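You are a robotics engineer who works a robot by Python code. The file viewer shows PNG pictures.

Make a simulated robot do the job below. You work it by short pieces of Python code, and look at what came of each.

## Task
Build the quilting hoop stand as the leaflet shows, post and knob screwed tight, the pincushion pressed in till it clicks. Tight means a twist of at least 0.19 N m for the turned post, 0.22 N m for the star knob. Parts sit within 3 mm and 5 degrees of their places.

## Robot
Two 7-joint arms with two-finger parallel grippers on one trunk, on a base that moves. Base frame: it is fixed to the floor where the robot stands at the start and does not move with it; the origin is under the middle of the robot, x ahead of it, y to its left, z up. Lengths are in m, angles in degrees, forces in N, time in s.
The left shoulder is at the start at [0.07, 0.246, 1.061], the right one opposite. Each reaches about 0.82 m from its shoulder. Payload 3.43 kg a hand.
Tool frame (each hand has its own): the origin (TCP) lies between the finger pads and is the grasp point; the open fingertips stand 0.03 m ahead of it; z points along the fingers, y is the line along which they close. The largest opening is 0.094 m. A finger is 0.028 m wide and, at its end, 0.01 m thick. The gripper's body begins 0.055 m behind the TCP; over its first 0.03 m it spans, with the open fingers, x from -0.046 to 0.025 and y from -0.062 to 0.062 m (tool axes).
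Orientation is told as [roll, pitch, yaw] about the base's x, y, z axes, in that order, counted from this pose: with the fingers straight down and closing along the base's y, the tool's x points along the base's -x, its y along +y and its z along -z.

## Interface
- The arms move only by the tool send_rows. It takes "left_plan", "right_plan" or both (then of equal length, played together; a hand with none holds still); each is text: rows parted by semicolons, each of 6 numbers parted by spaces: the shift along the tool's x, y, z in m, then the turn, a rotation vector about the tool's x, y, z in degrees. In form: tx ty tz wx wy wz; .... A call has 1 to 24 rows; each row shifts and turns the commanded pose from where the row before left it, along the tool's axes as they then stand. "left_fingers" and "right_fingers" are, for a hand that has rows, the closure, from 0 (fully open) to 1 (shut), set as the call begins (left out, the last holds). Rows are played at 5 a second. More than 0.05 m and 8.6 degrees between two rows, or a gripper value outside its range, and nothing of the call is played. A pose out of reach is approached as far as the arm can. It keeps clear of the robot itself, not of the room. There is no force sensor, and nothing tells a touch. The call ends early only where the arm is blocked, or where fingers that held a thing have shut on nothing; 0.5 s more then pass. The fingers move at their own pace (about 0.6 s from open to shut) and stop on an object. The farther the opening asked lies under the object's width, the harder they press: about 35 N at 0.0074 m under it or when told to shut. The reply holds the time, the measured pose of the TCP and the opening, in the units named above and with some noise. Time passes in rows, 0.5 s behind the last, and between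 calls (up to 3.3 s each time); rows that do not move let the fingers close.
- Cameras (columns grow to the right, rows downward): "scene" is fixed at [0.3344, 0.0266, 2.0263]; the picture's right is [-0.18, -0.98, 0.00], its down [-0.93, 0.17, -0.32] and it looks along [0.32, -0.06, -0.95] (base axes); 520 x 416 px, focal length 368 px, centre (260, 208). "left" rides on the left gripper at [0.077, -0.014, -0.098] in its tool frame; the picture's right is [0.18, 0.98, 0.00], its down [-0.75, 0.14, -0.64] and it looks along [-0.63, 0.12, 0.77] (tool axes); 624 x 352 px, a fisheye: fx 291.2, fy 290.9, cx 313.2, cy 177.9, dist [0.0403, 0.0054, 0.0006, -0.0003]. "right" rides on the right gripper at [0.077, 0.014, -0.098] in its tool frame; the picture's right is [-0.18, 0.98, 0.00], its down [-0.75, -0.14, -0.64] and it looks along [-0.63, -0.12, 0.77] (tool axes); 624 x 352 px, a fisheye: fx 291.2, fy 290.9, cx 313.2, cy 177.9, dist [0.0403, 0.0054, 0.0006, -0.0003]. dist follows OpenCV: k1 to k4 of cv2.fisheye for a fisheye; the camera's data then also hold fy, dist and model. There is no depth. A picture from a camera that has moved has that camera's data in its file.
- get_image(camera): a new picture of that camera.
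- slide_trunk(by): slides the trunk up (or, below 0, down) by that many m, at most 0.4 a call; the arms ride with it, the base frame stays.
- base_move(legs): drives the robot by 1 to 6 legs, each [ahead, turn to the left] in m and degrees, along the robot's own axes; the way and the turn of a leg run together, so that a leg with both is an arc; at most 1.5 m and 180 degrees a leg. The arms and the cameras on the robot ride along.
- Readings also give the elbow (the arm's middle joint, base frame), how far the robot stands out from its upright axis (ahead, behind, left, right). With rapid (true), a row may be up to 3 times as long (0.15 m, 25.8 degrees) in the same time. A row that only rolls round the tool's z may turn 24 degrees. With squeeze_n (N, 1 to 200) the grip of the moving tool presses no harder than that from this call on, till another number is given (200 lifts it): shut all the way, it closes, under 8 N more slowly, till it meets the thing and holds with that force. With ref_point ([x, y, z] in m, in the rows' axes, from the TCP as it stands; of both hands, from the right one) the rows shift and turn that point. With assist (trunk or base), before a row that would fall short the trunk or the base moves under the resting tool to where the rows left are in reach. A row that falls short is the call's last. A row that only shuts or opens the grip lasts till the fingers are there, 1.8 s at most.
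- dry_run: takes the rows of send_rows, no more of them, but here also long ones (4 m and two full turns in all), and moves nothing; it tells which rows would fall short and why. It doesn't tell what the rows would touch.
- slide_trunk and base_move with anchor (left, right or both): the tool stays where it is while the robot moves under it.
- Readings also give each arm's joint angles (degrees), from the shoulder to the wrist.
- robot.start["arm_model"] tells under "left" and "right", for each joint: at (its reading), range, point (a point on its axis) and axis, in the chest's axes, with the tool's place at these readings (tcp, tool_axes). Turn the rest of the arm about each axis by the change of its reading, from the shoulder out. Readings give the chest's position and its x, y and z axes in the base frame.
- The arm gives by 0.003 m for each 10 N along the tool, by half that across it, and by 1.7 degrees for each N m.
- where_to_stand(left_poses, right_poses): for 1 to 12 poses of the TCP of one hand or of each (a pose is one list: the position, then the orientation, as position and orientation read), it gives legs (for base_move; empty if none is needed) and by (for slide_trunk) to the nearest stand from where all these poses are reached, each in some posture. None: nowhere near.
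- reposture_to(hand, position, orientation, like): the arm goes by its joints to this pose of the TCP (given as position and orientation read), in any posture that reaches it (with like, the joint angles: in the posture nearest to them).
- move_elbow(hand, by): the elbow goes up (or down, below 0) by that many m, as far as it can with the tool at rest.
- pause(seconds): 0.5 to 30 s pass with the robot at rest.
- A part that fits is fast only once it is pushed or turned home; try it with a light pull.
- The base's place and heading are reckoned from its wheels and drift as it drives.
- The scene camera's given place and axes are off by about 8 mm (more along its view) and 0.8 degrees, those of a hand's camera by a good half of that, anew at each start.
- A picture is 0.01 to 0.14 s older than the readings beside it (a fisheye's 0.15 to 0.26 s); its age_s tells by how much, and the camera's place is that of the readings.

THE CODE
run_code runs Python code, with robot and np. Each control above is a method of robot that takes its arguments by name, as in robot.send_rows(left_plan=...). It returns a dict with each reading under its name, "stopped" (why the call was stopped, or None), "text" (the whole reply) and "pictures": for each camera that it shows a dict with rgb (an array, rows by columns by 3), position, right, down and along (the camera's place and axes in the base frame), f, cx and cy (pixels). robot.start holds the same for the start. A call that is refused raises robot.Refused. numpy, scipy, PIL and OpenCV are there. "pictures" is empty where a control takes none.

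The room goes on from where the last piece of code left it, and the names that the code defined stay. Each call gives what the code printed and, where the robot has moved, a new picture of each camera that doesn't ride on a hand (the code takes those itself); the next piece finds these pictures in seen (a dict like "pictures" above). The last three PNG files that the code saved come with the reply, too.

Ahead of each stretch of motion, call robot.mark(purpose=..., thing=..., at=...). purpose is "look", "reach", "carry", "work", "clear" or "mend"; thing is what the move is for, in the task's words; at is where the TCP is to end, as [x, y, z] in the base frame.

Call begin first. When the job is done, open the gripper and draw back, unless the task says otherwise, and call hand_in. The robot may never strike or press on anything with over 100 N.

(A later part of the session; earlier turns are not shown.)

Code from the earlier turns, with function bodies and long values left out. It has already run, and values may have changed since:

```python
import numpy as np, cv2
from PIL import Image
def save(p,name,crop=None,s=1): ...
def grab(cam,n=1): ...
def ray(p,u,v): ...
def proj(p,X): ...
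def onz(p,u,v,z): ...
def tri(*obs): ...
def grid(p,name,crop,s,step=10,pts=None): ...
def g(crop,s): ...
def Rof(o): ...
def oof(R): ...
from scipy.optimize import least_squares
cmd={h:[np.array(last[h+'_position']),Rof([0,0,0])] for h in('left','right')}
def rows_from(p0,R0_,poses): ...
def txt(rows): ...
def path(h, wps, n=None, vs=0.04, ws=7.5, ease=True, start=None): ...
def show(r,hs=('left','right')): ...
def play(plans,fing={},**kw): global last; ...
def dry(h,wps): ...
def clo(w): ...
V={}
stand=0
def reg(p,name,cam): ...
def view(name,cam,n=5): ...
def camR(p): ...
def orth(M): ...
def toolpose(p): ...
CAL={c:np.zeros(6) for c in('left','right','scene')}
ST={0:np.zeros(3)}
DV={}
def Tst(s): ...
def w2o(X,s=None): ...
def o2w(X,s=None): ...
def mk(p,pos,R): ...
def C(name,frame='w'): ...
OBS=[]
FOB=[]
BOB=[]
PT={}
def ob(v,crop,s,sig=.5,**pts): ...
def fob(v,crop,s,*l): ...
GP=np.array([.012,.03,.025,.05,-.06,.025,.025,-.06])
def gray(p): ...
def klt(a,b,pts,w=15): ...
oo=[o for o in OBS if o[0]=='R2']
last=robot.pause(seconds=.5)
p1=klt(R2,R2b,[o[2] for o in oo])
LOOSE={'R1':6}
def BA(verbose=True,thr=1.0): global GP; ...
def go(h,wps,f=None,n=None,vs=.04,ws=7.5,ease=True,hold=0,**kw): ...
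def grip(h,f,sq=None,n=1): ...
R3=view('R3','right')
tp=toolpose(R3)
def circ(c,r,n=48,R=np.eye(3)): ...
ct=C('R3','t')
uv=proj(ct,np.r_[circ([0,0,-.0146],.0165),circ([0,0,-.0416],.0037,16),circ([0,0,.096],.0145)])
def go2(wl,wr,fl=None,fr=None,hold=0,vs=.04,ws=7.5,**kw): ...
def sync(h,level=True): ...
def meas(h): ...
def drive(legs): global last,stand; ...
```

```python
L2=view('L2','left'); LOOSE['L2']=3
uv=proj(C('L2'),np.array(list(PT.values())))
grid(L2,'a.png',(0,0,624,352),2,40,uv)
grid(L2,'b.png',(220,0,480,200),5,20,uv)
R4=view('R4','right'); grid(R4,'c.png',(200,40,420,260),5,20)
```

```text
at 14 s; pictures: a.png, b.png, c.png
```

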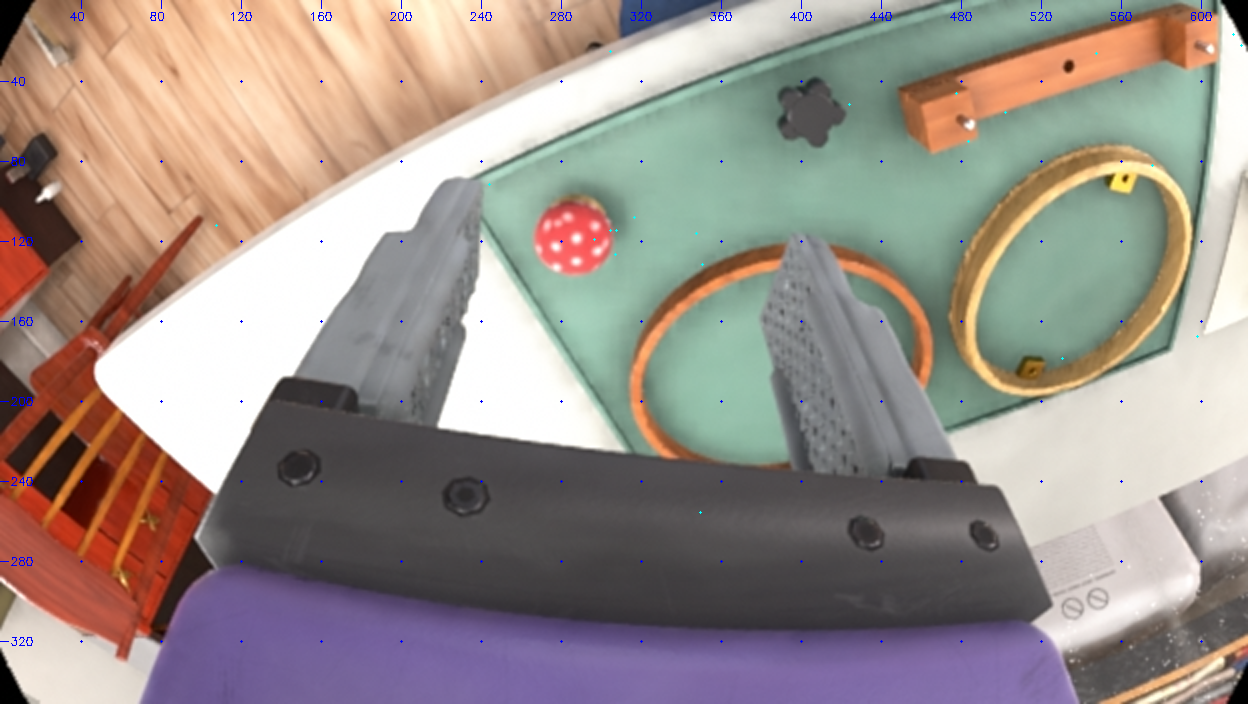

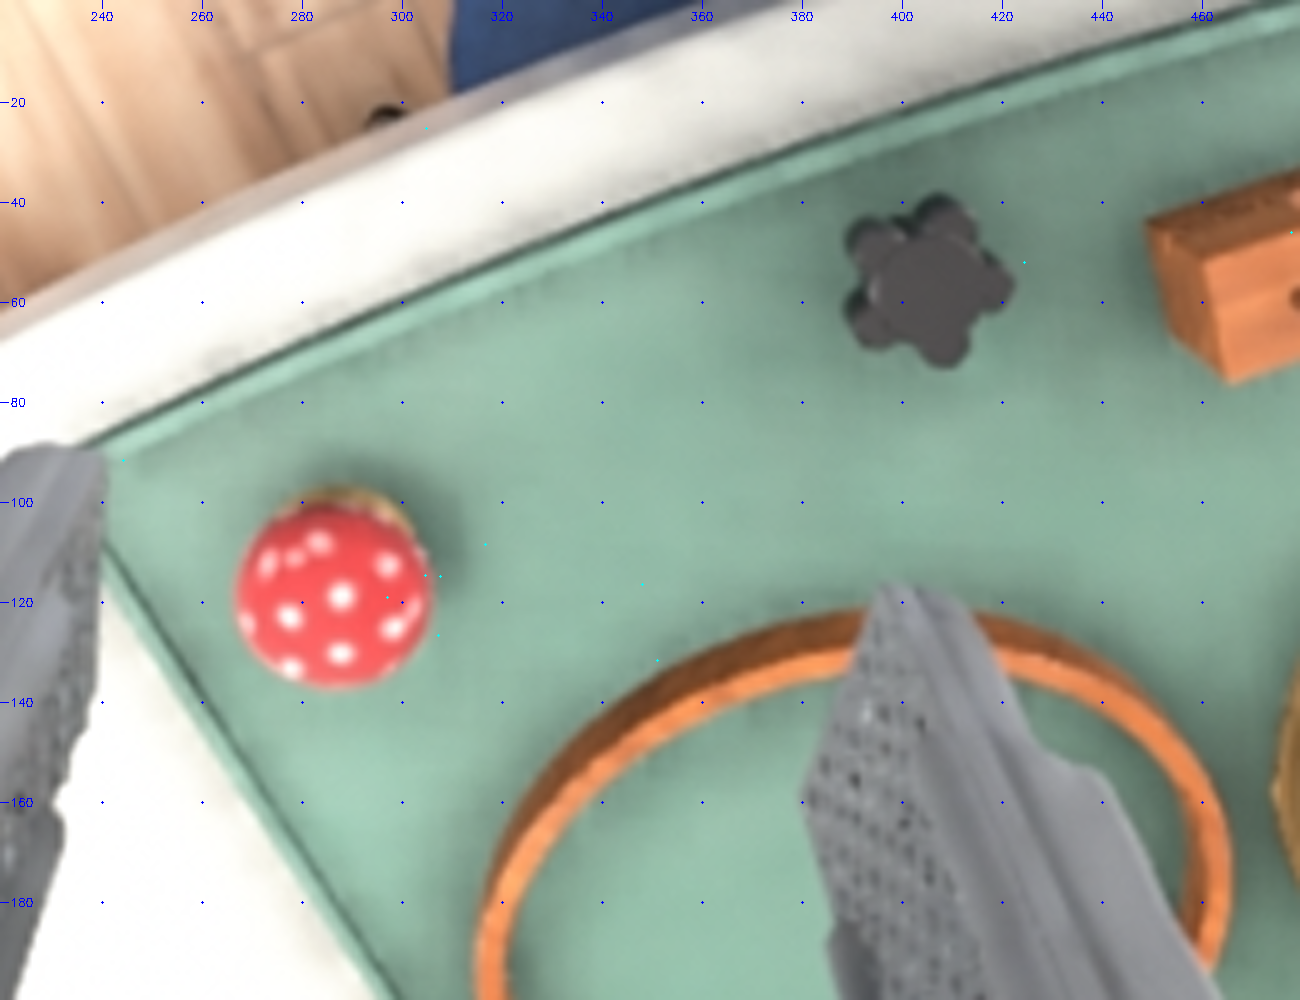

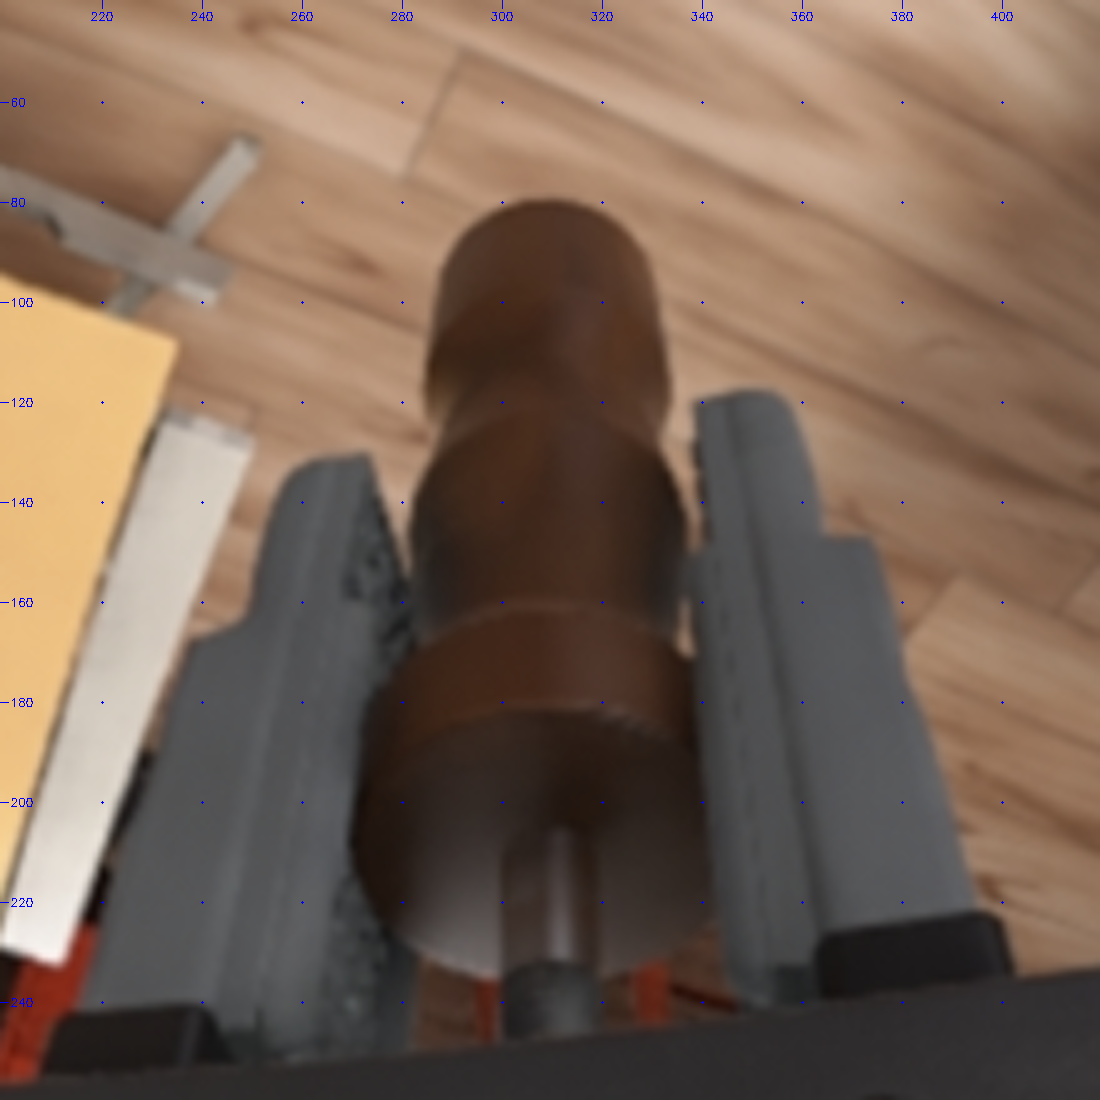

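```python
ob('L2',(220,0),5,cush=(334,593),d1=(290,617),d2=(341,596),d3=(340,653),d4=(388,565),knob=(926,287),yA=(1228,385),yB=(1204,263))
ob('L2',(0,0),2,.8,pinR=(969,125),pinL=(1209,48),hole=(1068,66),lugN=(1124,178),lugF=(1032,370),cFL=(1171,351),rchair=(201,216))
fob('L2',(220,0),5,(-1,1,105,454),(1,1,883,580),(1,-1,800,793))
fob('R4',(200,40),5,(-1,1,369,453),(1,1,693,402))
BA()
X=w2o(PT['cush']); print(X)
robot.mark(purpose='reach',thing='pincushion',at=[X[0],X[1],.795])
go('left',[((X[0]-.005,X[1]+.005,.89),(0,0,-82)),((X[0],X[1],.85),(0,0,-88))],f=clo(.068),hold=2)
L3=view('L3','left'); print(meas('left'))
uv=proj(C('L3'),np.array(list(PT.values())))
grid(L3,'a.png',(0,0,624,352),2,40,uv)
grid(L3,'b.png',(190,40,450,220),5,20,uv)
```

```text
L0 rms 0.23 [-0.1 -0.  -0. ] []
L2 rms 0.27 [-0.   0.   0.3] []
R0 rms 0.36 [-0.1  0.1  0. ] [('rchair', [0.7, -1.4])]
R1 rms 0.32 [-1.3  0.7 -2. ] []
R2b rms 0.49 [ 0.2 -0.1  0. ] [('knob', [-1.2, 0.2]), ('rchair', [-0.7, 1.7])]
S0 rms 0.23  []
finger R4 1 1 [-1.1286 -0.2739]
left mm [-0.7916  2.2581  6.7713] deg [-0.3902 -0.3141  0.2861] sd [0.3 0.6 0.7] [0.15 0.12 0.09]
right mm [ 1.4276 -4.7972 -5.941 ] deg [ 0.1622  0.3426 -0.1651] sd [0.3 0.6 0.7] [0.12 0.11 0.1 ]
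scene mm [2.4861 0.7653 6.4436] deg [0.5807 0.9043 0.4421] sd [6.4 6.5 5. ] [0.28 0.29 0.16]
GP [ 0.0133  0.0299  0.0241  0.0382 -0.0623  0.024   0.021  -0.0622] ST {0: array([0., 0., 0.]), 1: array([-0.0045,  0.0066,  0.0258])}
[ 0.5305 -0.6201  0.7804]
t 15.1 stopped None base [0.0693, -0.1468, -63.8] chest z 1.0611
  left [0.5031, -0.5626, 0.9497] [0.0, -0.2, -66.6] 0.0681 [122.5, 35.1, 56.4, 84.7, 88.5, 96.0, -172.4] | cmd [ 0.5305 -0.6201  0.85  ] [  0.   0. -88.]
(array([ 0.5031, -0.5641,  0.9501]), array([ -0.01 ,  -0.13 , -66.501]))
at 15 s; pictures: scene, a.png, b.png
```

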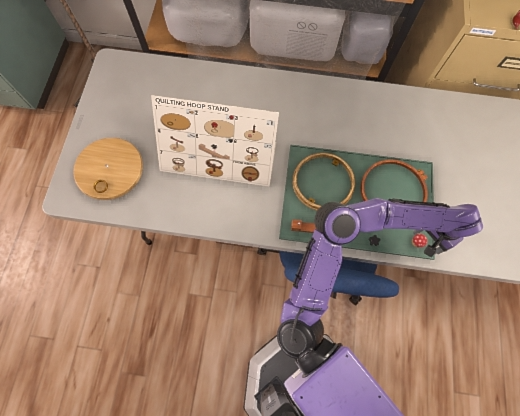

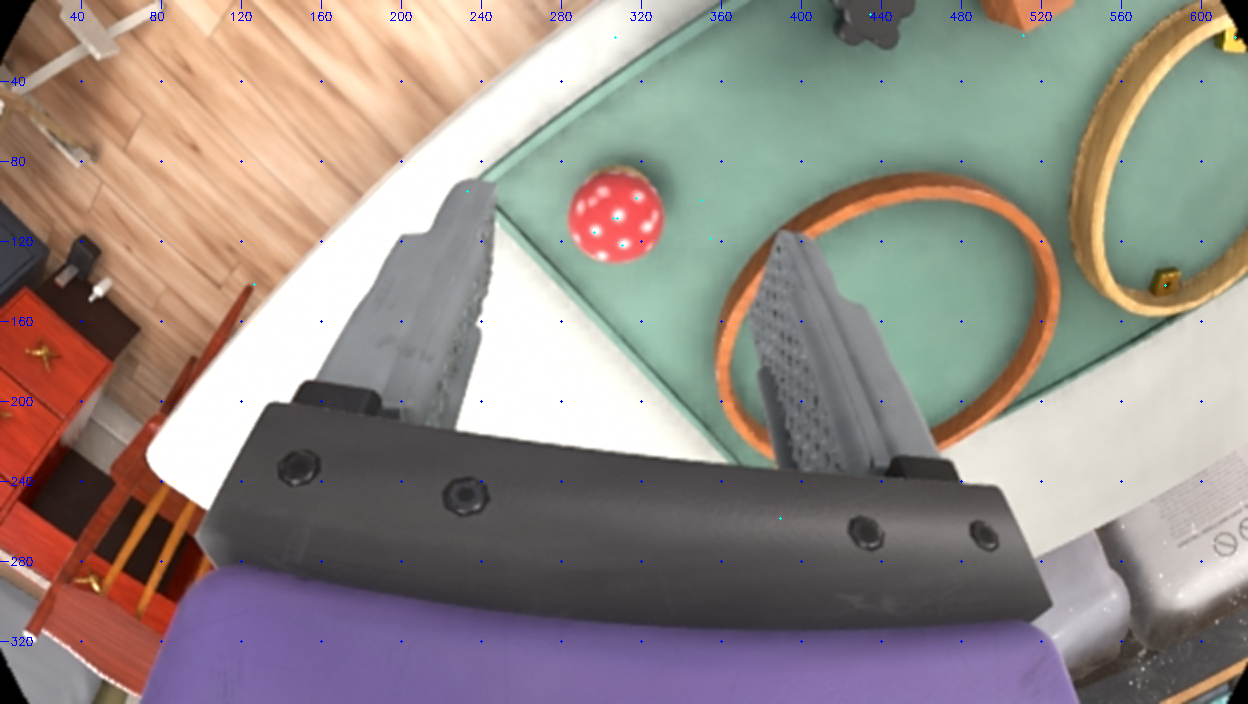

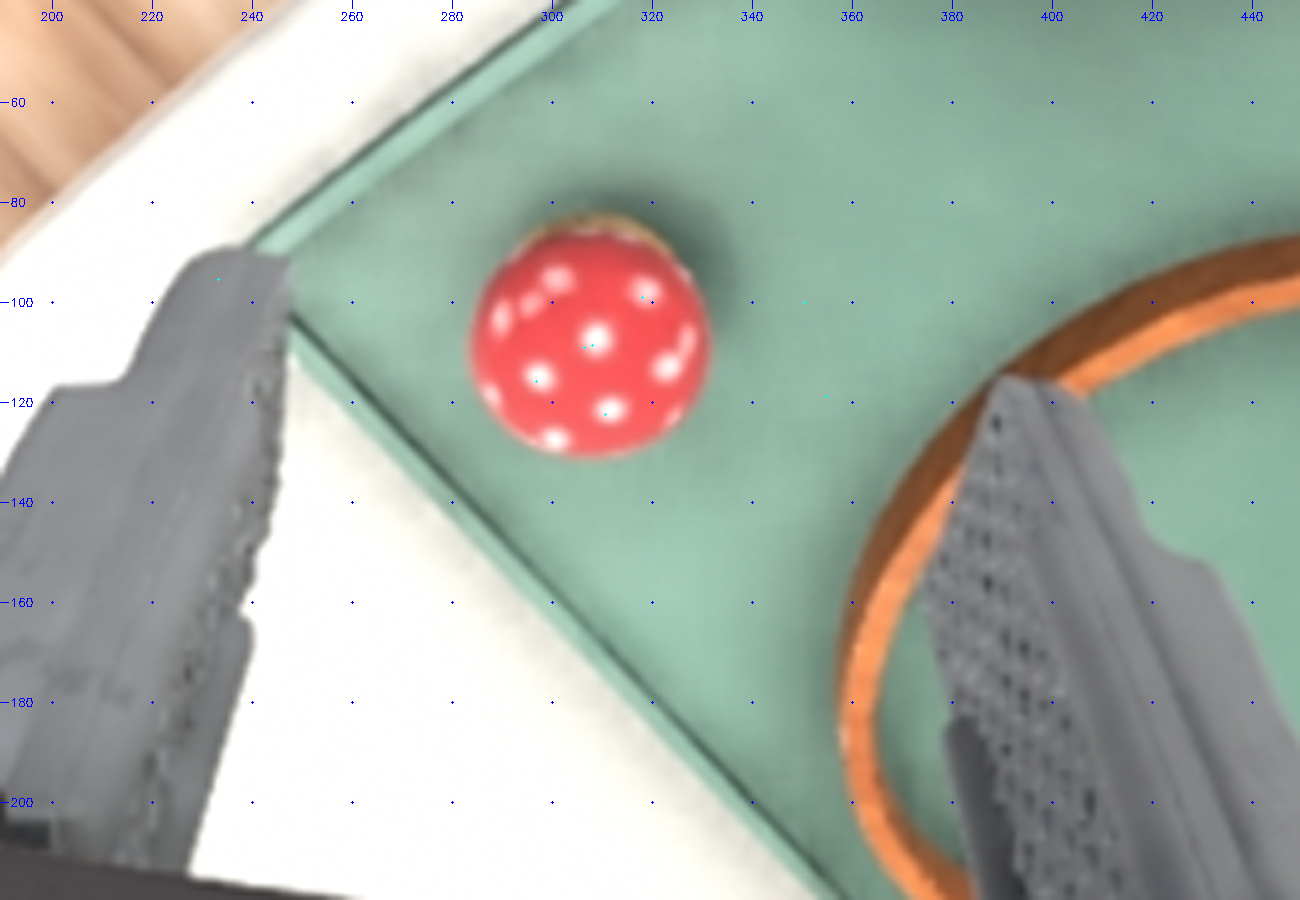

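```python
print(last['text'])
print(sync('left'))
for yaw in(-50,-35,-20):
    dry('left',[((X[0],X[1],.85),(0,0,yaw)),((X[0],X[1],.795),None)])
```

```text
time: 15.1
left_position: [0.5031, -0.5626, 0.9497]
left_orientation: [0.0, -0.2, -66.6]
left_opening: 0.0681
left_joint angles: [122.5, 35.1, 56.4, 84.7, 88.5, 96.0, -172.4]
left_elbow: [0.5521, -0.235, 1.1813]
left hand out of reach, approached as far as the arm can: row 3 (row 3: joint 7 at its end (1 is at the shoulder); short by 0.014 m and 3.0 degrees)
right_position: [-0.0646, -0.6817, 1.0603]
right_orientation: [-0.1, 0.1, -74.0]
right_opening: 0.0327
right_joint angles: [167.6, -18.4, -32.3, 108.6, 47.9, -85.3, -2.7]
right_elbow: [-0.0129, -0.3588, 1.3292]
left joints allow a turn about the tool's z of: [0.0, -340.0]
trunk travel left (down, up): [-0.641, 0.199]
robot x, y, heading: [0.0693, -0.1468, -63.8]
stands out: [0.612, 0.272, 0.473, 0.415]
chest position: [0.0729, -0.146, 1.0611]
chest axes: [[0.4422, -0.8969, 0.0001], [0.8969, 0.4422, -0.0002], [0.0002, 0.0002, 1.0]]
(array([ 0.5031, -0.5641,  0.9501]), array([ -0.01 ,  -0.13 , -66.501]))
every row is in reach
every row is in reach
every row is in reach
at 15 s; pictures: scene
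```

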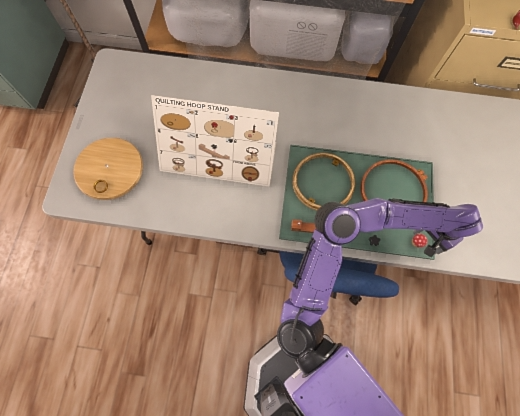

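```python
def play(plans,fing={},check=True,**kw):
    global last
    n=len(next(iter(plans.values())))
    for a in range(0,n,24):
        args={}
        for h,ps in plans.items(): args[h+'_plan']=txt(rows_from(*cmd[h],ps[a:a+24]))
        if check:
            t=robot.dry_run(**args)['text']
            if 'every row is in reach' not in t: raise RuntimeError(t)
        for h in plans:
            if fing.get(h) is not None: args[h+'_fingers']=fing[h]
        r=robot.send_rows(**args,**kw); last=r
        for h,ps in plans.items(): cmd[h]=list(ps[a:a+24][-1])
        known=('time','left_','right_','trunk travel','robot x','stands out','chest ')
        extra=[l for l in r['text'].split('\n') if not l.startswith(known)]
        if extra: print(extra)
        if r['stopped'] or 'out of reach' in r['text']:
            show(r,list(plans)); raise RuntimeError('ended early: %s'%r['stopped'])
    show(r,list(plans)); return r
go('left',[((X[0]-.003,X[1]+.005,.885),(0,0,-42)),((X[0],X[1],.85),(0,0,-35))],hold=2)
L4=view('L4','left'); print(meas('left'))
uv=proj(C('L4'),np.array(list(PT.values())))
grid(L4,'a.png',(0,0,624,352),2,40,uv)
grid(L4,'b.png',(190,40,450,220),5,20,uv)
grid(L3,'c.png',(400,0,624,180),5,20,proj(C('L3'),np.array(list(PT.values()))))
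```

```text
["left joints allow a turn about the tool's z of: [20.0, -310.0]"]
t 16.9 stopped None base [0.0694, -0.1468, -63.8] chest z 1.0611
  left [0.5276, -0.62, 0.8487] [0.0, 0.2, -35.2] 0.0681 [106.1, 25.2, 56.8, 64.7, 89.6, 88.0, -145.6] | cmd [ 0.5305 -0.6201  0.85  ] [  0.   0. -35.]
(array([ 0.5279, -0.6205,  0.8498]), array([  0.1766,   0.2177, -35.0708]))
at 17 s; pictures: scene, a.png, b.png, c.png
```

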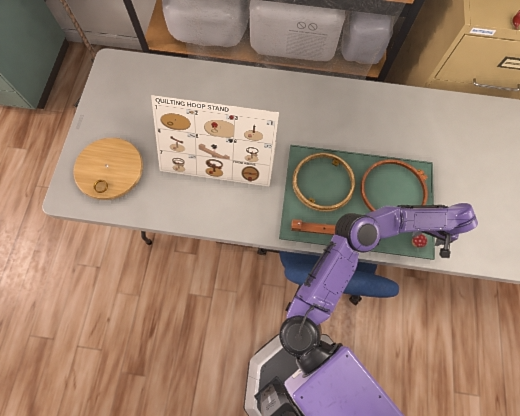

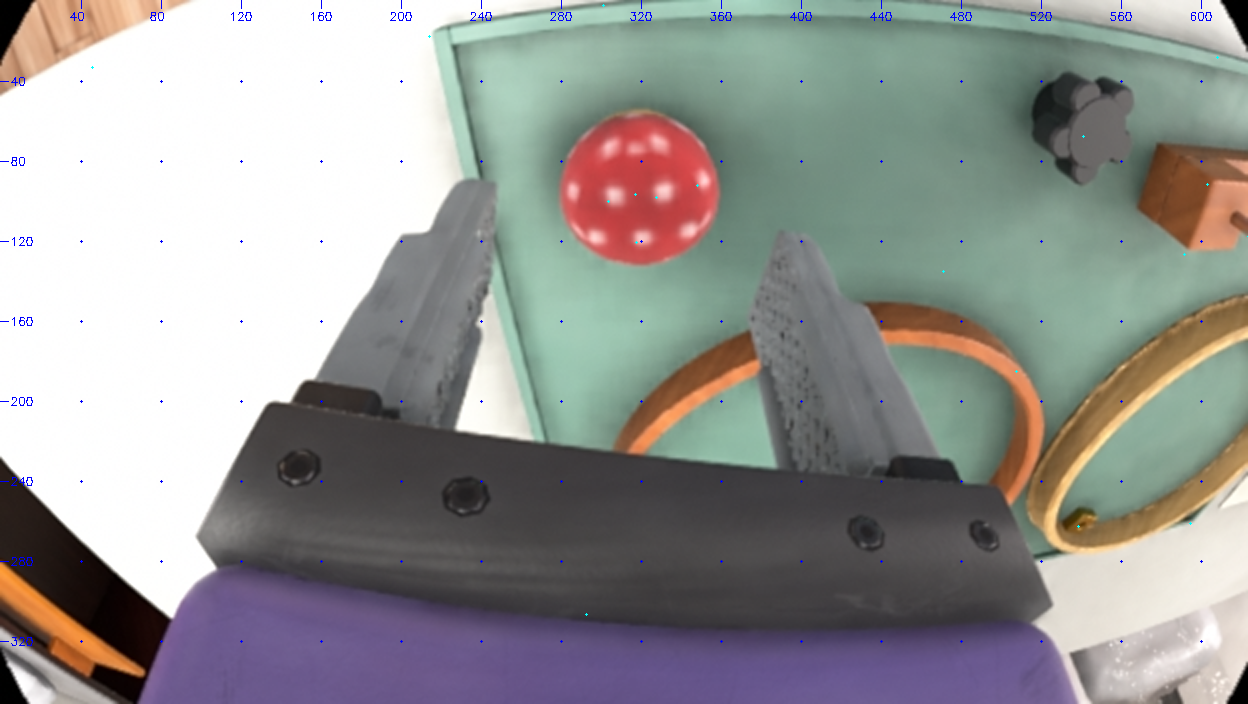

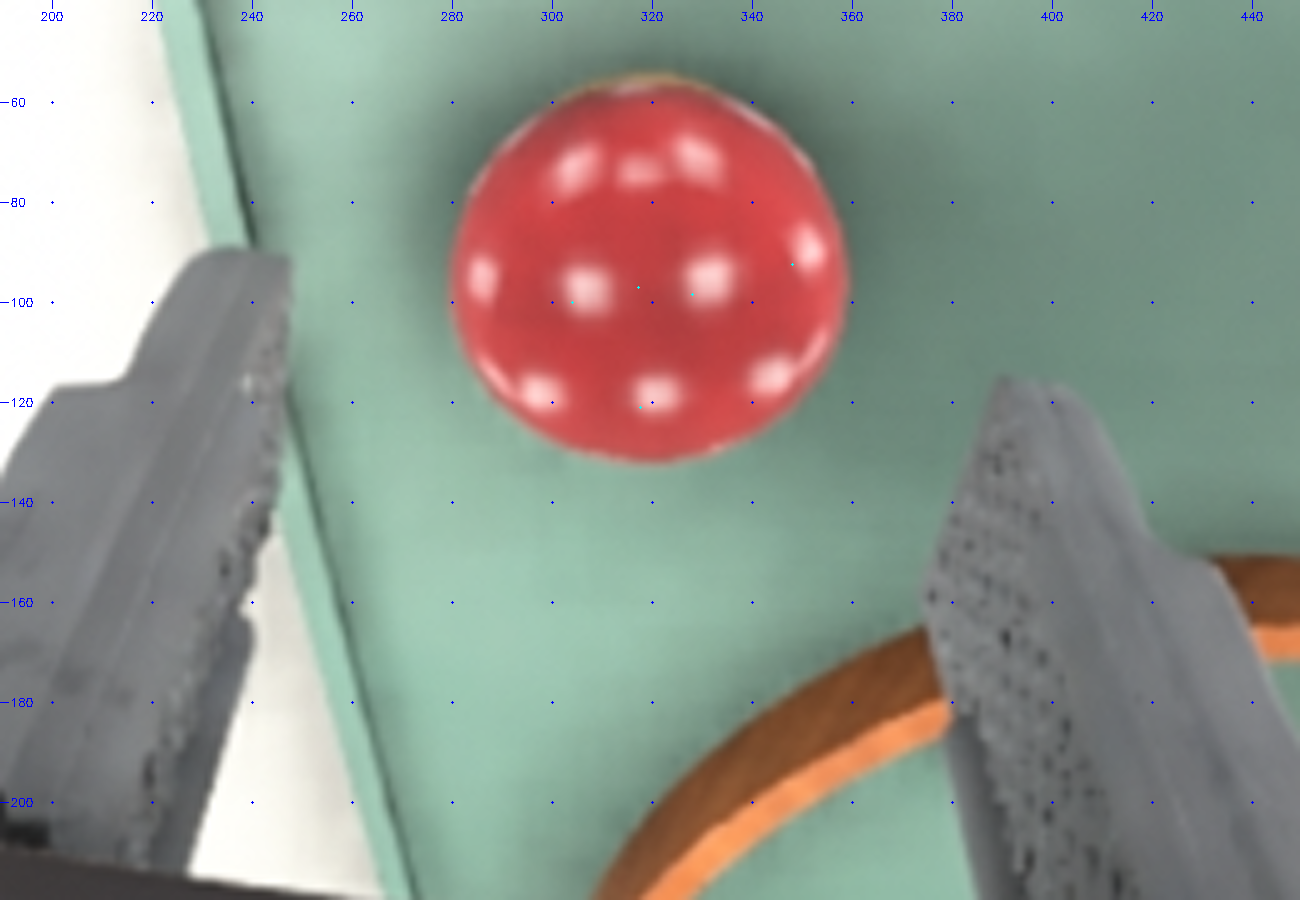

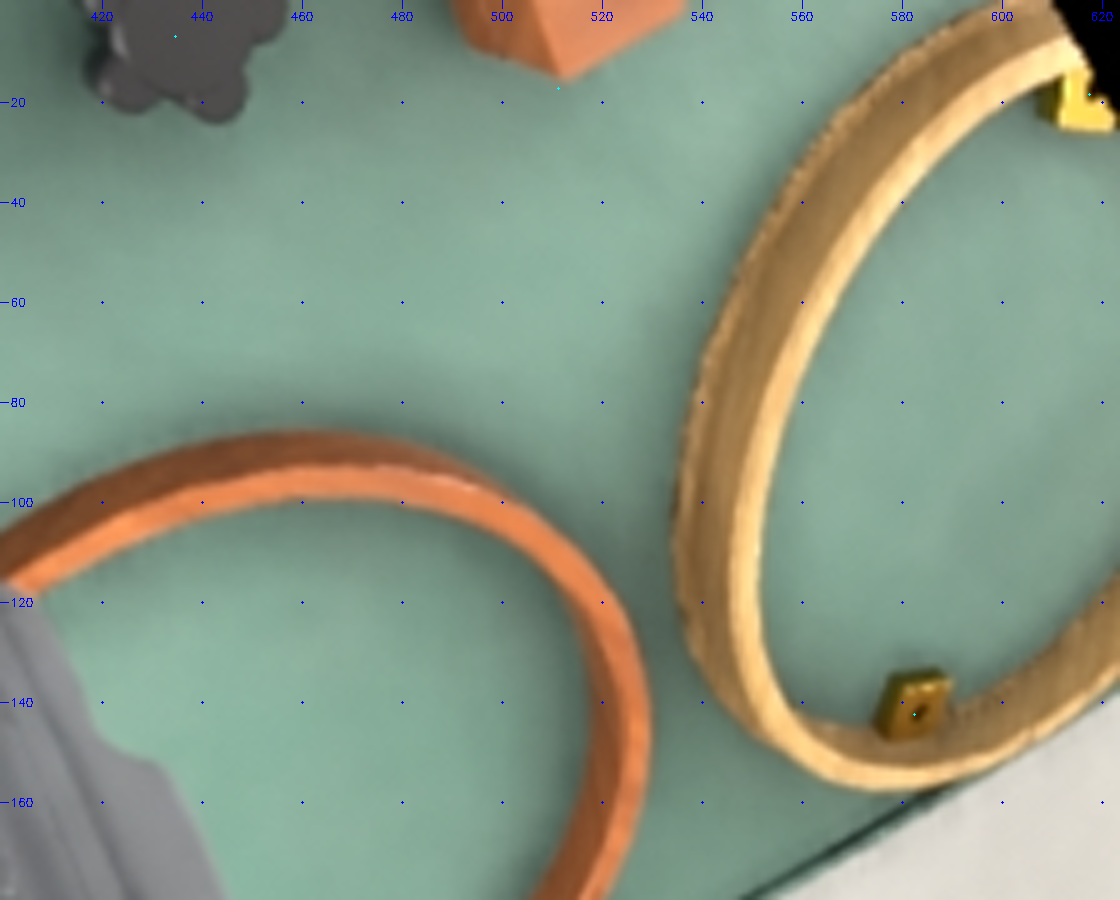

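```python
LOOSE['L2']=6; LOOSE['L3']=5
ob('L3',(190,40),5,cush=(591,342),d1=(540,377),d2=(596,338),d3=(610,409),d4=(645,290))
ob('L3',(400,0),5,yA=(566,84),lugF=(919,711))
ob('L3',(0,0),2,1.2,rchair=(250,285))
ob('L4',(190,40),5,cush=(650,272),d1=(587,290),d2=(709,280),d3=(656,395),d4=(807,248))
ob('L4',(0,0),2,.8,knob=(1097,131),yA=(1194,251),yB=(1216,178),lugF=(1083,522),cNR=(434,29))
fob('L4',(190,40),5,(-1,1,293,258),(1,1,998,372),(1,-1,921,589))
BA()
for k in ['cush','d1','d2','d3','d4']: print(k,w2o(PT[k]))
print(PT['posttop'])
```

```text
L0 rms 0.27 [-0.1 -0.1  0. ] []
L2 rms 0.26 [-1.   1.8  0.7] []
L3 rms 0.46 [-1.1  0.  -0.1] [('rchair', [1.6, -0.6])]
L4 rms 0.41 [ 0.1 -0.  -0.2] [('knob', [-1.2, 0.0])]
R0 rms 0.36 [-0.   0.1  0.1] [('rchair', [0.5, -1.3])]
R1 rms 0.31 [-1.2  0.9 -1.6] []
R2b rms 0.52 [ 0.2 -0.   0.1] [('knob', [-1.1, -0.3]), ('rchair', [-1.3, 1.6])]
S0 rms 0.24  []
finger R4 1 1 [-1.1339 -0.3172]
left mm [-0.4844  2.201   6.674 ] deg [-0.4372 -0.4606  0.2955] sd [0.3 0.6 0.6] [0.14 0.1  0.08]
right mm [ 1.3669 -4.801  -6.0783] deg [ 0.1504  0.3537 -0.1246] sd [0.3 0.5 0.7] [0.11 0.1  0.1 ]
scene mm [2.5846 0.6656 9.4229] deg [0.5728 0.9617 0.4676] sd [6.3 6.4 4.7] [0.27 0.29 0.16]
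GP [ 0.0133  0.0299  0.0245  0.038  -0.0625  0.0245  0.0208 -0.0625] ST {0: array([0., 0., 0.]), 1: array([-0.0026,  0.0052,  0.0242])}
cush [ 0.53   -0.6183  0.7791]
d1 [ 0.5222 -0.6229  0.7952]
d2 [ 0.5267 -0.6101  0.7953]
d3 [ 0.5372 -0.6212  0.796 ]
d4 [ 0.5305 -0.5991  0.7887]
[ 0.5396 -0.5406  0.8637]
at 17 s; pictures: none, as the robot has not moved
```

```python
sync('left'); X=w2o(PT['cush'])
go('left',[((X[0],X[1],.825),(0,0,-35)),((X[0],X[1],.799),(0,0,-35))],vs=.025)
print(meas('left'))
grip('left',1,35); print(meas('left'))
L5=view('L5','left')
t,R=toolpose(L5); cush_t=R.T@(X-t); print(cush_t)
uv=proj(C('L5'),np.array(list(PT.values())))
grid(L5,'b.png',(190,60,450,240),5,20,uv)
```

```text
["left joints allow a turn about the tool's z of: [30.0, -310.0]"]
t 18.3 stopped None base [0.0694, -0.1468, -63.8] chest z 1.0611
  left [0.5313, -0.6173, 0.7991] [-0.3, 0.0, -35.1] 0.0681 [100.6, 25.3, 57.0, 63.8, 89.0, 82.1, -143.3] | cmd [ 0.53   -0.6183  0.799 ] [  0.   0. -35.]
(array([ 0.5316, -0.6191,  0.7993]), array([ -0.2691,   0.0753, -35.1931]))
["left joints allow a turn about the tool's z of: [30.0, -310.0]"]
t 19.2 stopped None base [0.0694, -0.1468, -63.8] chest z 1.0611
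  left [0.5314, -0.6178, 0.7995] [-0.3, -0.1, -35.1] 0.0464 [100.6, 25.2, 56.9, 63.7, 89.0, 82.1, -143.3] | cmd [ 0.53   -0.6183  0.799 ] [  0.   0. -35.]
(array([ 0.5317, -0.6196,  0.7997]), array([ -0.2202,  -0.0042, -35.1843]))
[0.0021 0.0002 0.0205]
at 19 s; pictures: scene, b.png
```

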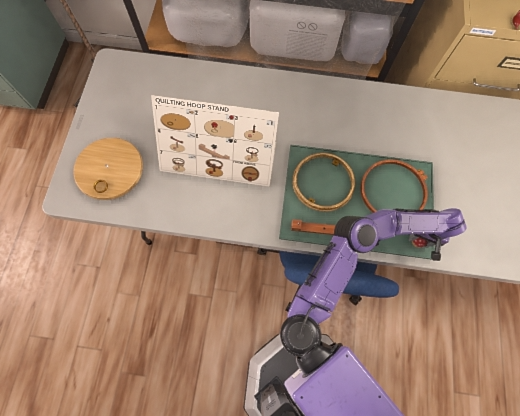

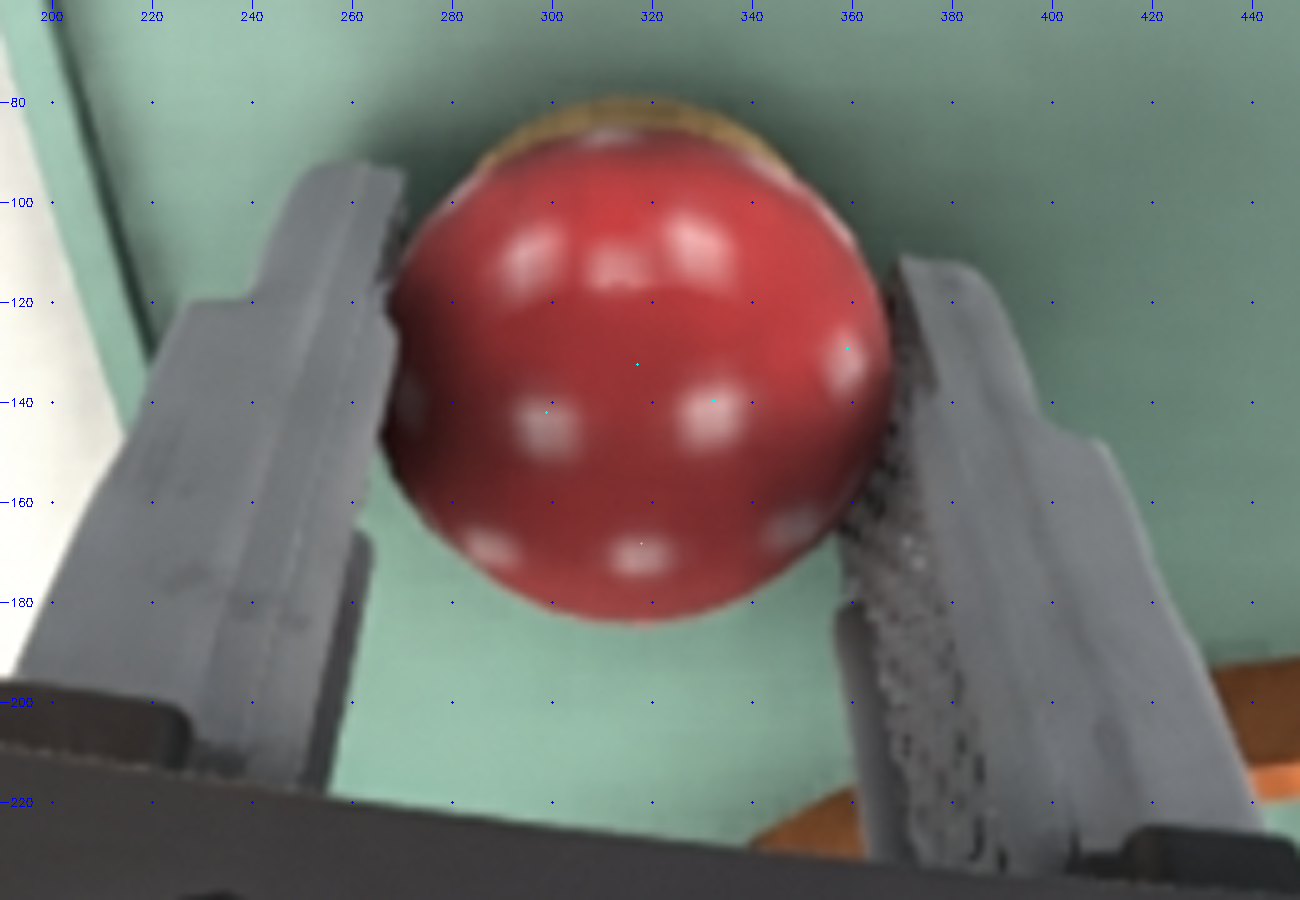

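```python
S=C('S0')
nn=np.array([.949,-.314,0]); tt=np.array([.314,.949,0])
for k,X_ in [('disc',onz(S,107.5,167.5,.77)),('cup',onz(S,100.5,186,.778)),('leafTL',tri((S,151,95),(C('R0'),610-160/8,352-110/8))[0]),('leafBL',onz(S,159,170.5,.75)),('leafBR',onz(S,269.5,186,.75)),('tabN',onz(S,260,243,.75)),('tabNL',onz(S,44,215,.75)),('chairL',onz(S,287,272,.75)),('wheel',onz(S,290,310,.03))]:
    print(k,X_,X_@nn,X_@tt)
def rel(x,y,z,yaw):
    bx,by,h=last['robot x, y, heading']; c,s=np.cos(np.radians(h)),np.sin(np.radians(h))
    return ((bx+c*x-s*y,by+s*x+c*y,z),(0,0,h+yaw))
robot.mark(purpose='carry',thing='pincushion',at=[.955,.49,.82])
p=cmd['left'][0]
go2([((p[0],p[1],.87),None),rel(.45,.2,1.0,22)],[rel(.38,-.22,1.06,-10)])
```

```text
disc [1.0281 0.4503 0.77  ] 0.8342461740315004 0.7501508761934061
cup [0.9537 0.4765 0.778 ] 0.7554381293512217 0.7517022509868534
leafTL [1.121  0.2134 1.022 ] 0.9968411287858506 0.5545156091998054
leafBL [0.9908 0.2678 0.75  ] 0.8562169500830864 0.5653007527785608
leafBR [ 0.8512 -0.1298  0.75  ] 0.8485602616044957 0.14414311014274606
tabN [ 0.6435 -0.0532  0.75  ] 0.6273479553729937 0.15158793960543668
tabNL [0.8911 0.6912 0.75  ] 0.6286488809886228 0.9357158147352698
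chairL [ 0.5253 -0.125   0.75  ] 0.5377802502623816 0.04633045502682779
wheel [ 0.4359 -0.1822  0.03  ] 0.47089064979068734 -0.036015049023502374
Traceback (most recent call last):
  File "code23", line 11, in <module>
    go2([((p[0],p[1],.87),None),rel(.45,.2,1.0,22)],[rel(.38,-.22,1.06,-10)])
    ~~~^^^^^^^^^^^^^^^^^^^^^^^^^^^^^^^^^^^^^^^^^^^^^^^^^^^^^^^^^^^^^^^^^^^^^^
  File "code16", line 5, in go2
    return play({'left':a+[a[-1]]*hold,'right':b+[b[-1]]*hold},{'left':fl,'right':fr},**kw)
  File "code20", line 10, in play
    if 'every row is in reach' not in t: raise RuntimeError(t)
                                         ^^^^^^^^^^^^^^^^^^^^^
RuntimeError: right hand would fall short: row 2, 3, 4, 5, 6, 7, 8, 9 (row 2: the arm would meet the robot's body; short by 0.017 m and 0.0 degrees; another posture of the arm reaches the last pose; with assist the robot looks for a place from which the rows are in reach)
at 19 s; pictures: scene
```

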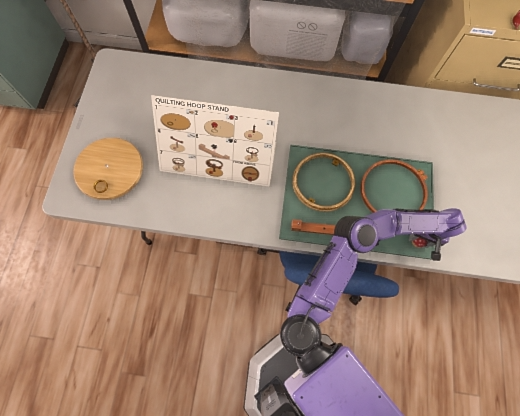

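```python
dry('right',[rel(.53,-.2,1.0,0),rel(.53,0,.92,0),rel(.53,0,.86,0)])
dry('right',[rel(.50,-.1,1.0,30)])
go('left',[((p[0],p[1],.87),None),rel(.45,.18,1.0,22)])
```

```text
every row is in reach
right hand would fall short: row 1 (row 1: the arm would meet the robot's body; short by 0.215 m and 32.0 degrees; another posture of the arm reaches the last pose; with assist the robot looks for a place from which the rows are in reach)
["left joints allow a turn about the tool's z of: [30.0, -310.0]"]
t 21.6 stopped None base [0.0694, -0.1468, -63.8] chest z 1.0611
  left [0.4308, -0.472, 0.9987] [-0.1, -0.1, -41.5] 0.0464 [135.4, 45.9, 59.3, 110.5, 88.1, 101.6, -134.6] | cmd [ 0.4296 -0.4711  1.    ] [  0.    0.  -41.8]
at 22 s; pictures: scene
```

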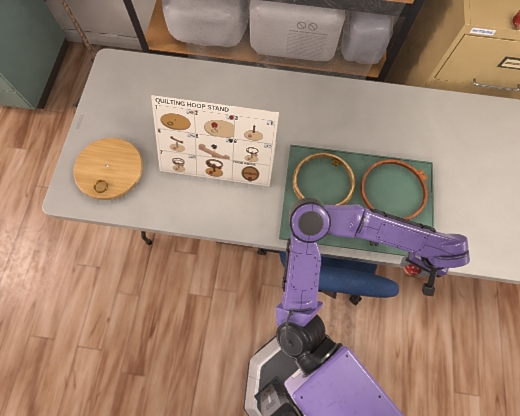

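```python
drive([[0,136],[.29,0],[.465,-69]])
L6=view('L6','left'); R5=view('R5','right'); S1=view('S1','scene')
grid(L6,'a.png',(0,0,624,352),2,40)
grid(R5,'b.png',(0,0,624,352),2,40)
```

```text
time: 32.9
left_position: [0.0838, 0.5089, 0.9983]
left_orientation: [-0.2, 0.0, 95.3]
left_opening: 0.0464
left_joint angles: [135.4, 45.9, 59.3, 110.5, 88.1, 101.6, -134.6]
left_elbow: [-0.2239, 0.3787, 1.2035]
right_position: [0.5924, 0.3221, 1.0607]
right_orientation: [-0.1, 0.1, 62.9]
right_opening: 0.0327
right_joint angles: [167.6, -18.3, -32.2, 108.6, 47.9, -85.3, -2.6]
right_elbow: [0.3314, 0.1232, 1.3294]
trunk travel left (down, up): [-0.641, 0.199]
robot x, y, heading: [0.1218, 0.0251, 73.2]
stands out: [0.504, 0.272, 0.513, 0.416]
chest position: [0.1246, 0.025, 1.0614]
chest axes: [[0.291, 0.9567, -0.0002], [-0.9567, 0.291, 0.0], [0.0001, 0.0002, 1.0]]
stopped in leg 2: the robot was blocked (the scanner: something stands in an arm's way); the commanded pose is now the measured one
left (array([0.0842, 0.508 , 1.0002]), array([-0.0362,  0.101 , 95.2948]))
right (array([0.5913, 0.3219, 1.0601]), array([-0.0712,  0.12  , 62.9378]))
at 33 s; pictures: scene, a.png, b.png
```

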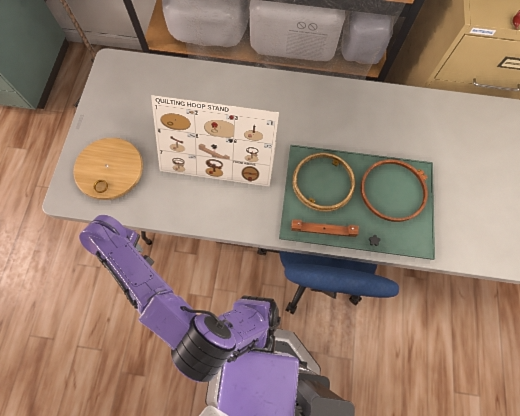

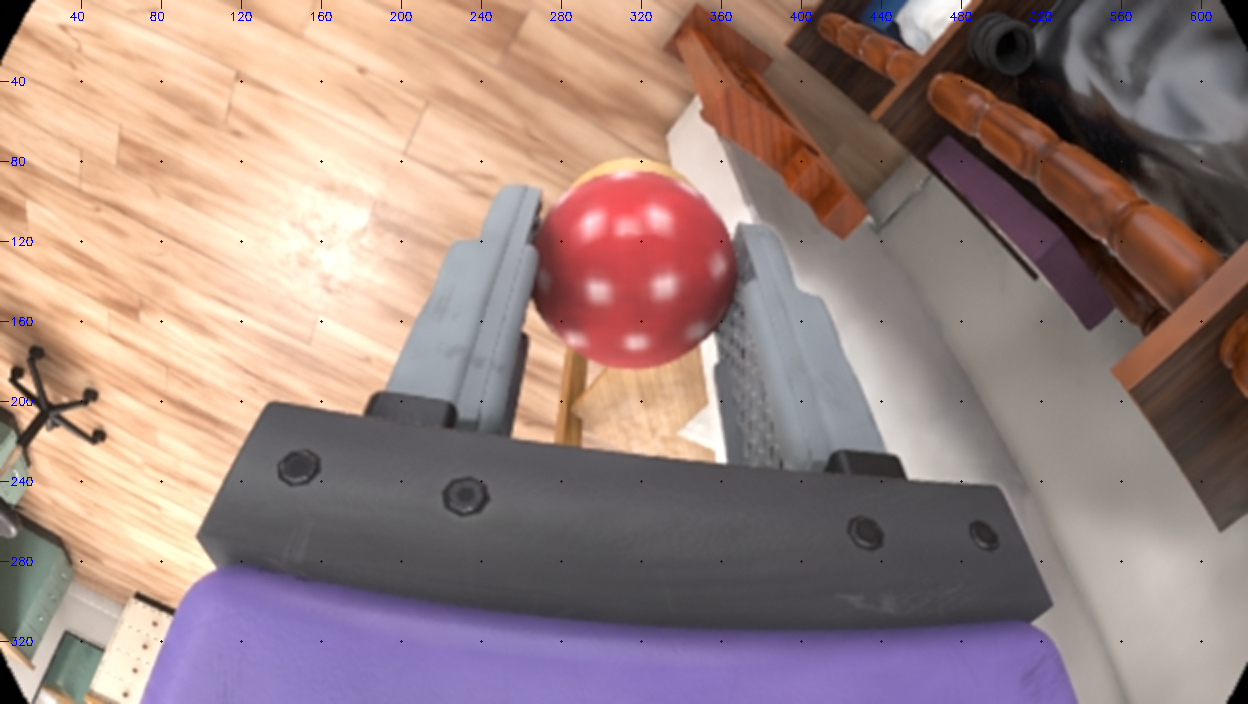

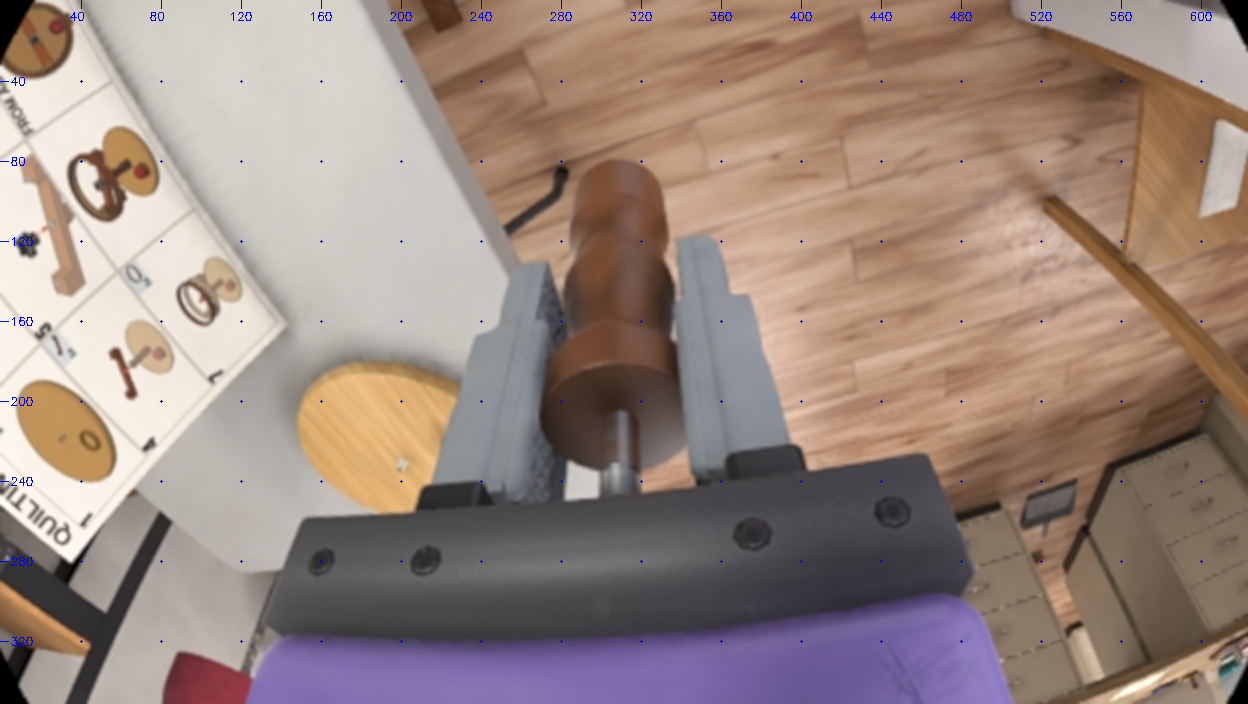

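```python
ST[stand]=np.array([0,0,-.02])
a=C('L6'); b=C('R5')
for k,c_,x,y in [('shelf floor corner',a,785,43),('shelf corner mid',a,873,118),('shelf corner top',a,1113,371),('shelf far',a,1222,530),('sofa corner',a,668,135),('sofa corner2',a,698,97),('orange thing',a,665,50),('easel leg',b,1050,203),('easel2',b,1042,35),('sofa',b,1010,14),('tabfoot',b,562,172),('cab',b,1063,573),('chair2',a,91,395)]:
    o,d=ray(c_,x/2,y/2); print(k,onz(c_,x/2,y/2,0),o,d)
def rect(p,O,U,W,w,h,res=.0005):
    xs,ys=np.meshgrid(np.arange(0,w,res),np.arange(0,h,res))
    P=np.array(O)+xs[...,None]*U+ys[...,None]*W
    uv=proj(p,P.reshape(-1,3)).reshape(*xs.shape,2).astype(np.float32)
    return cv2.remap(p['rgb'],uv[...,0],uv[...,1],cv2.INTER_CUBIC)
TL=np.array([1.121,.2134,1.022]);BL=np.array([.9908,.2678,.75]);BR=np.array([.8512,-.1298,.75])
U=(BR-BL)/np.linalg.norm(BR-BL); W=BL-TL; W-=U*(W@U); W/=np.linalg.norm(W)
Image.fromarray(rect(b,TL-.03*U-.02*W,U,W,.5,.36,.0004)).save('a.png')
grid(S1,'b.png',(0,0,520,416),2,40)
```

```text
shelf floor corner [-0.2075  0.539   0.    ] [0.1128 0.4365 1.0946] [-0.2797  0.0895 -0.9559]
shelf corner mid [-0.4318  0.618   0.    ] [0.1128 0.4365 1.0946] [-0.4406  0.1468 -0.8856]
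shelf corner top [-1.6273  1.0132  0.    ] [0.1128 0.4365 1.0946] [-0.815   0.2701 -0.5127]
shelf far [-3.9158  1.7777  0.    ] [0.1128 0.4365 1.0946] [-0.9188  0.3059 -0.2496]
sofa corner [-0.0517  0.7761  0.    ] [0.1128 0.4365 1.0946] [-0.1421  0.2933 -0.9454]
sofa corner2 [-0.0848  0.6872  0.    ] [0.1128 0.4365 1.0946] [-0.1733  0.2199 -0.96  ]
orange thing [-0.0005  0.617   0.    ] [0.1128 0.4365 1.0946] [-0.1016  0.1618 -0.9816]
easel leg [0.0094 1.2695 0.    ] [0.5431 0.2439 1.1598] [-0.3259  0.6263 -0.7082]
easel2 [-0.1049  0.8554  0.    ] [0.5431 0.2439 1.1598] [-0.443   0.4181 -0.793 ]
sofa [-0.0482  0.7747  0.    ] [0.5431 0.2439 1.1598] [-0.4206  0.3775 -0.825 ]
tabfoot [0.9341 0.5194 0.    ] [0.5431 0.2439 1.1598] [ 0.3117  0.2196 -0.9245]
cab [0.2541 3.6586 0.    ] [0.5431 0.2439 1.1598] [-0.0799  0.9438 -0.3206]
chair2 [1.7102 1.9979 0.    ] [0.1128 0.4365 1.0946] [ 0.6422  0.6277 -0.44  ]
at 33 s; pictures: a.png, b.png
```

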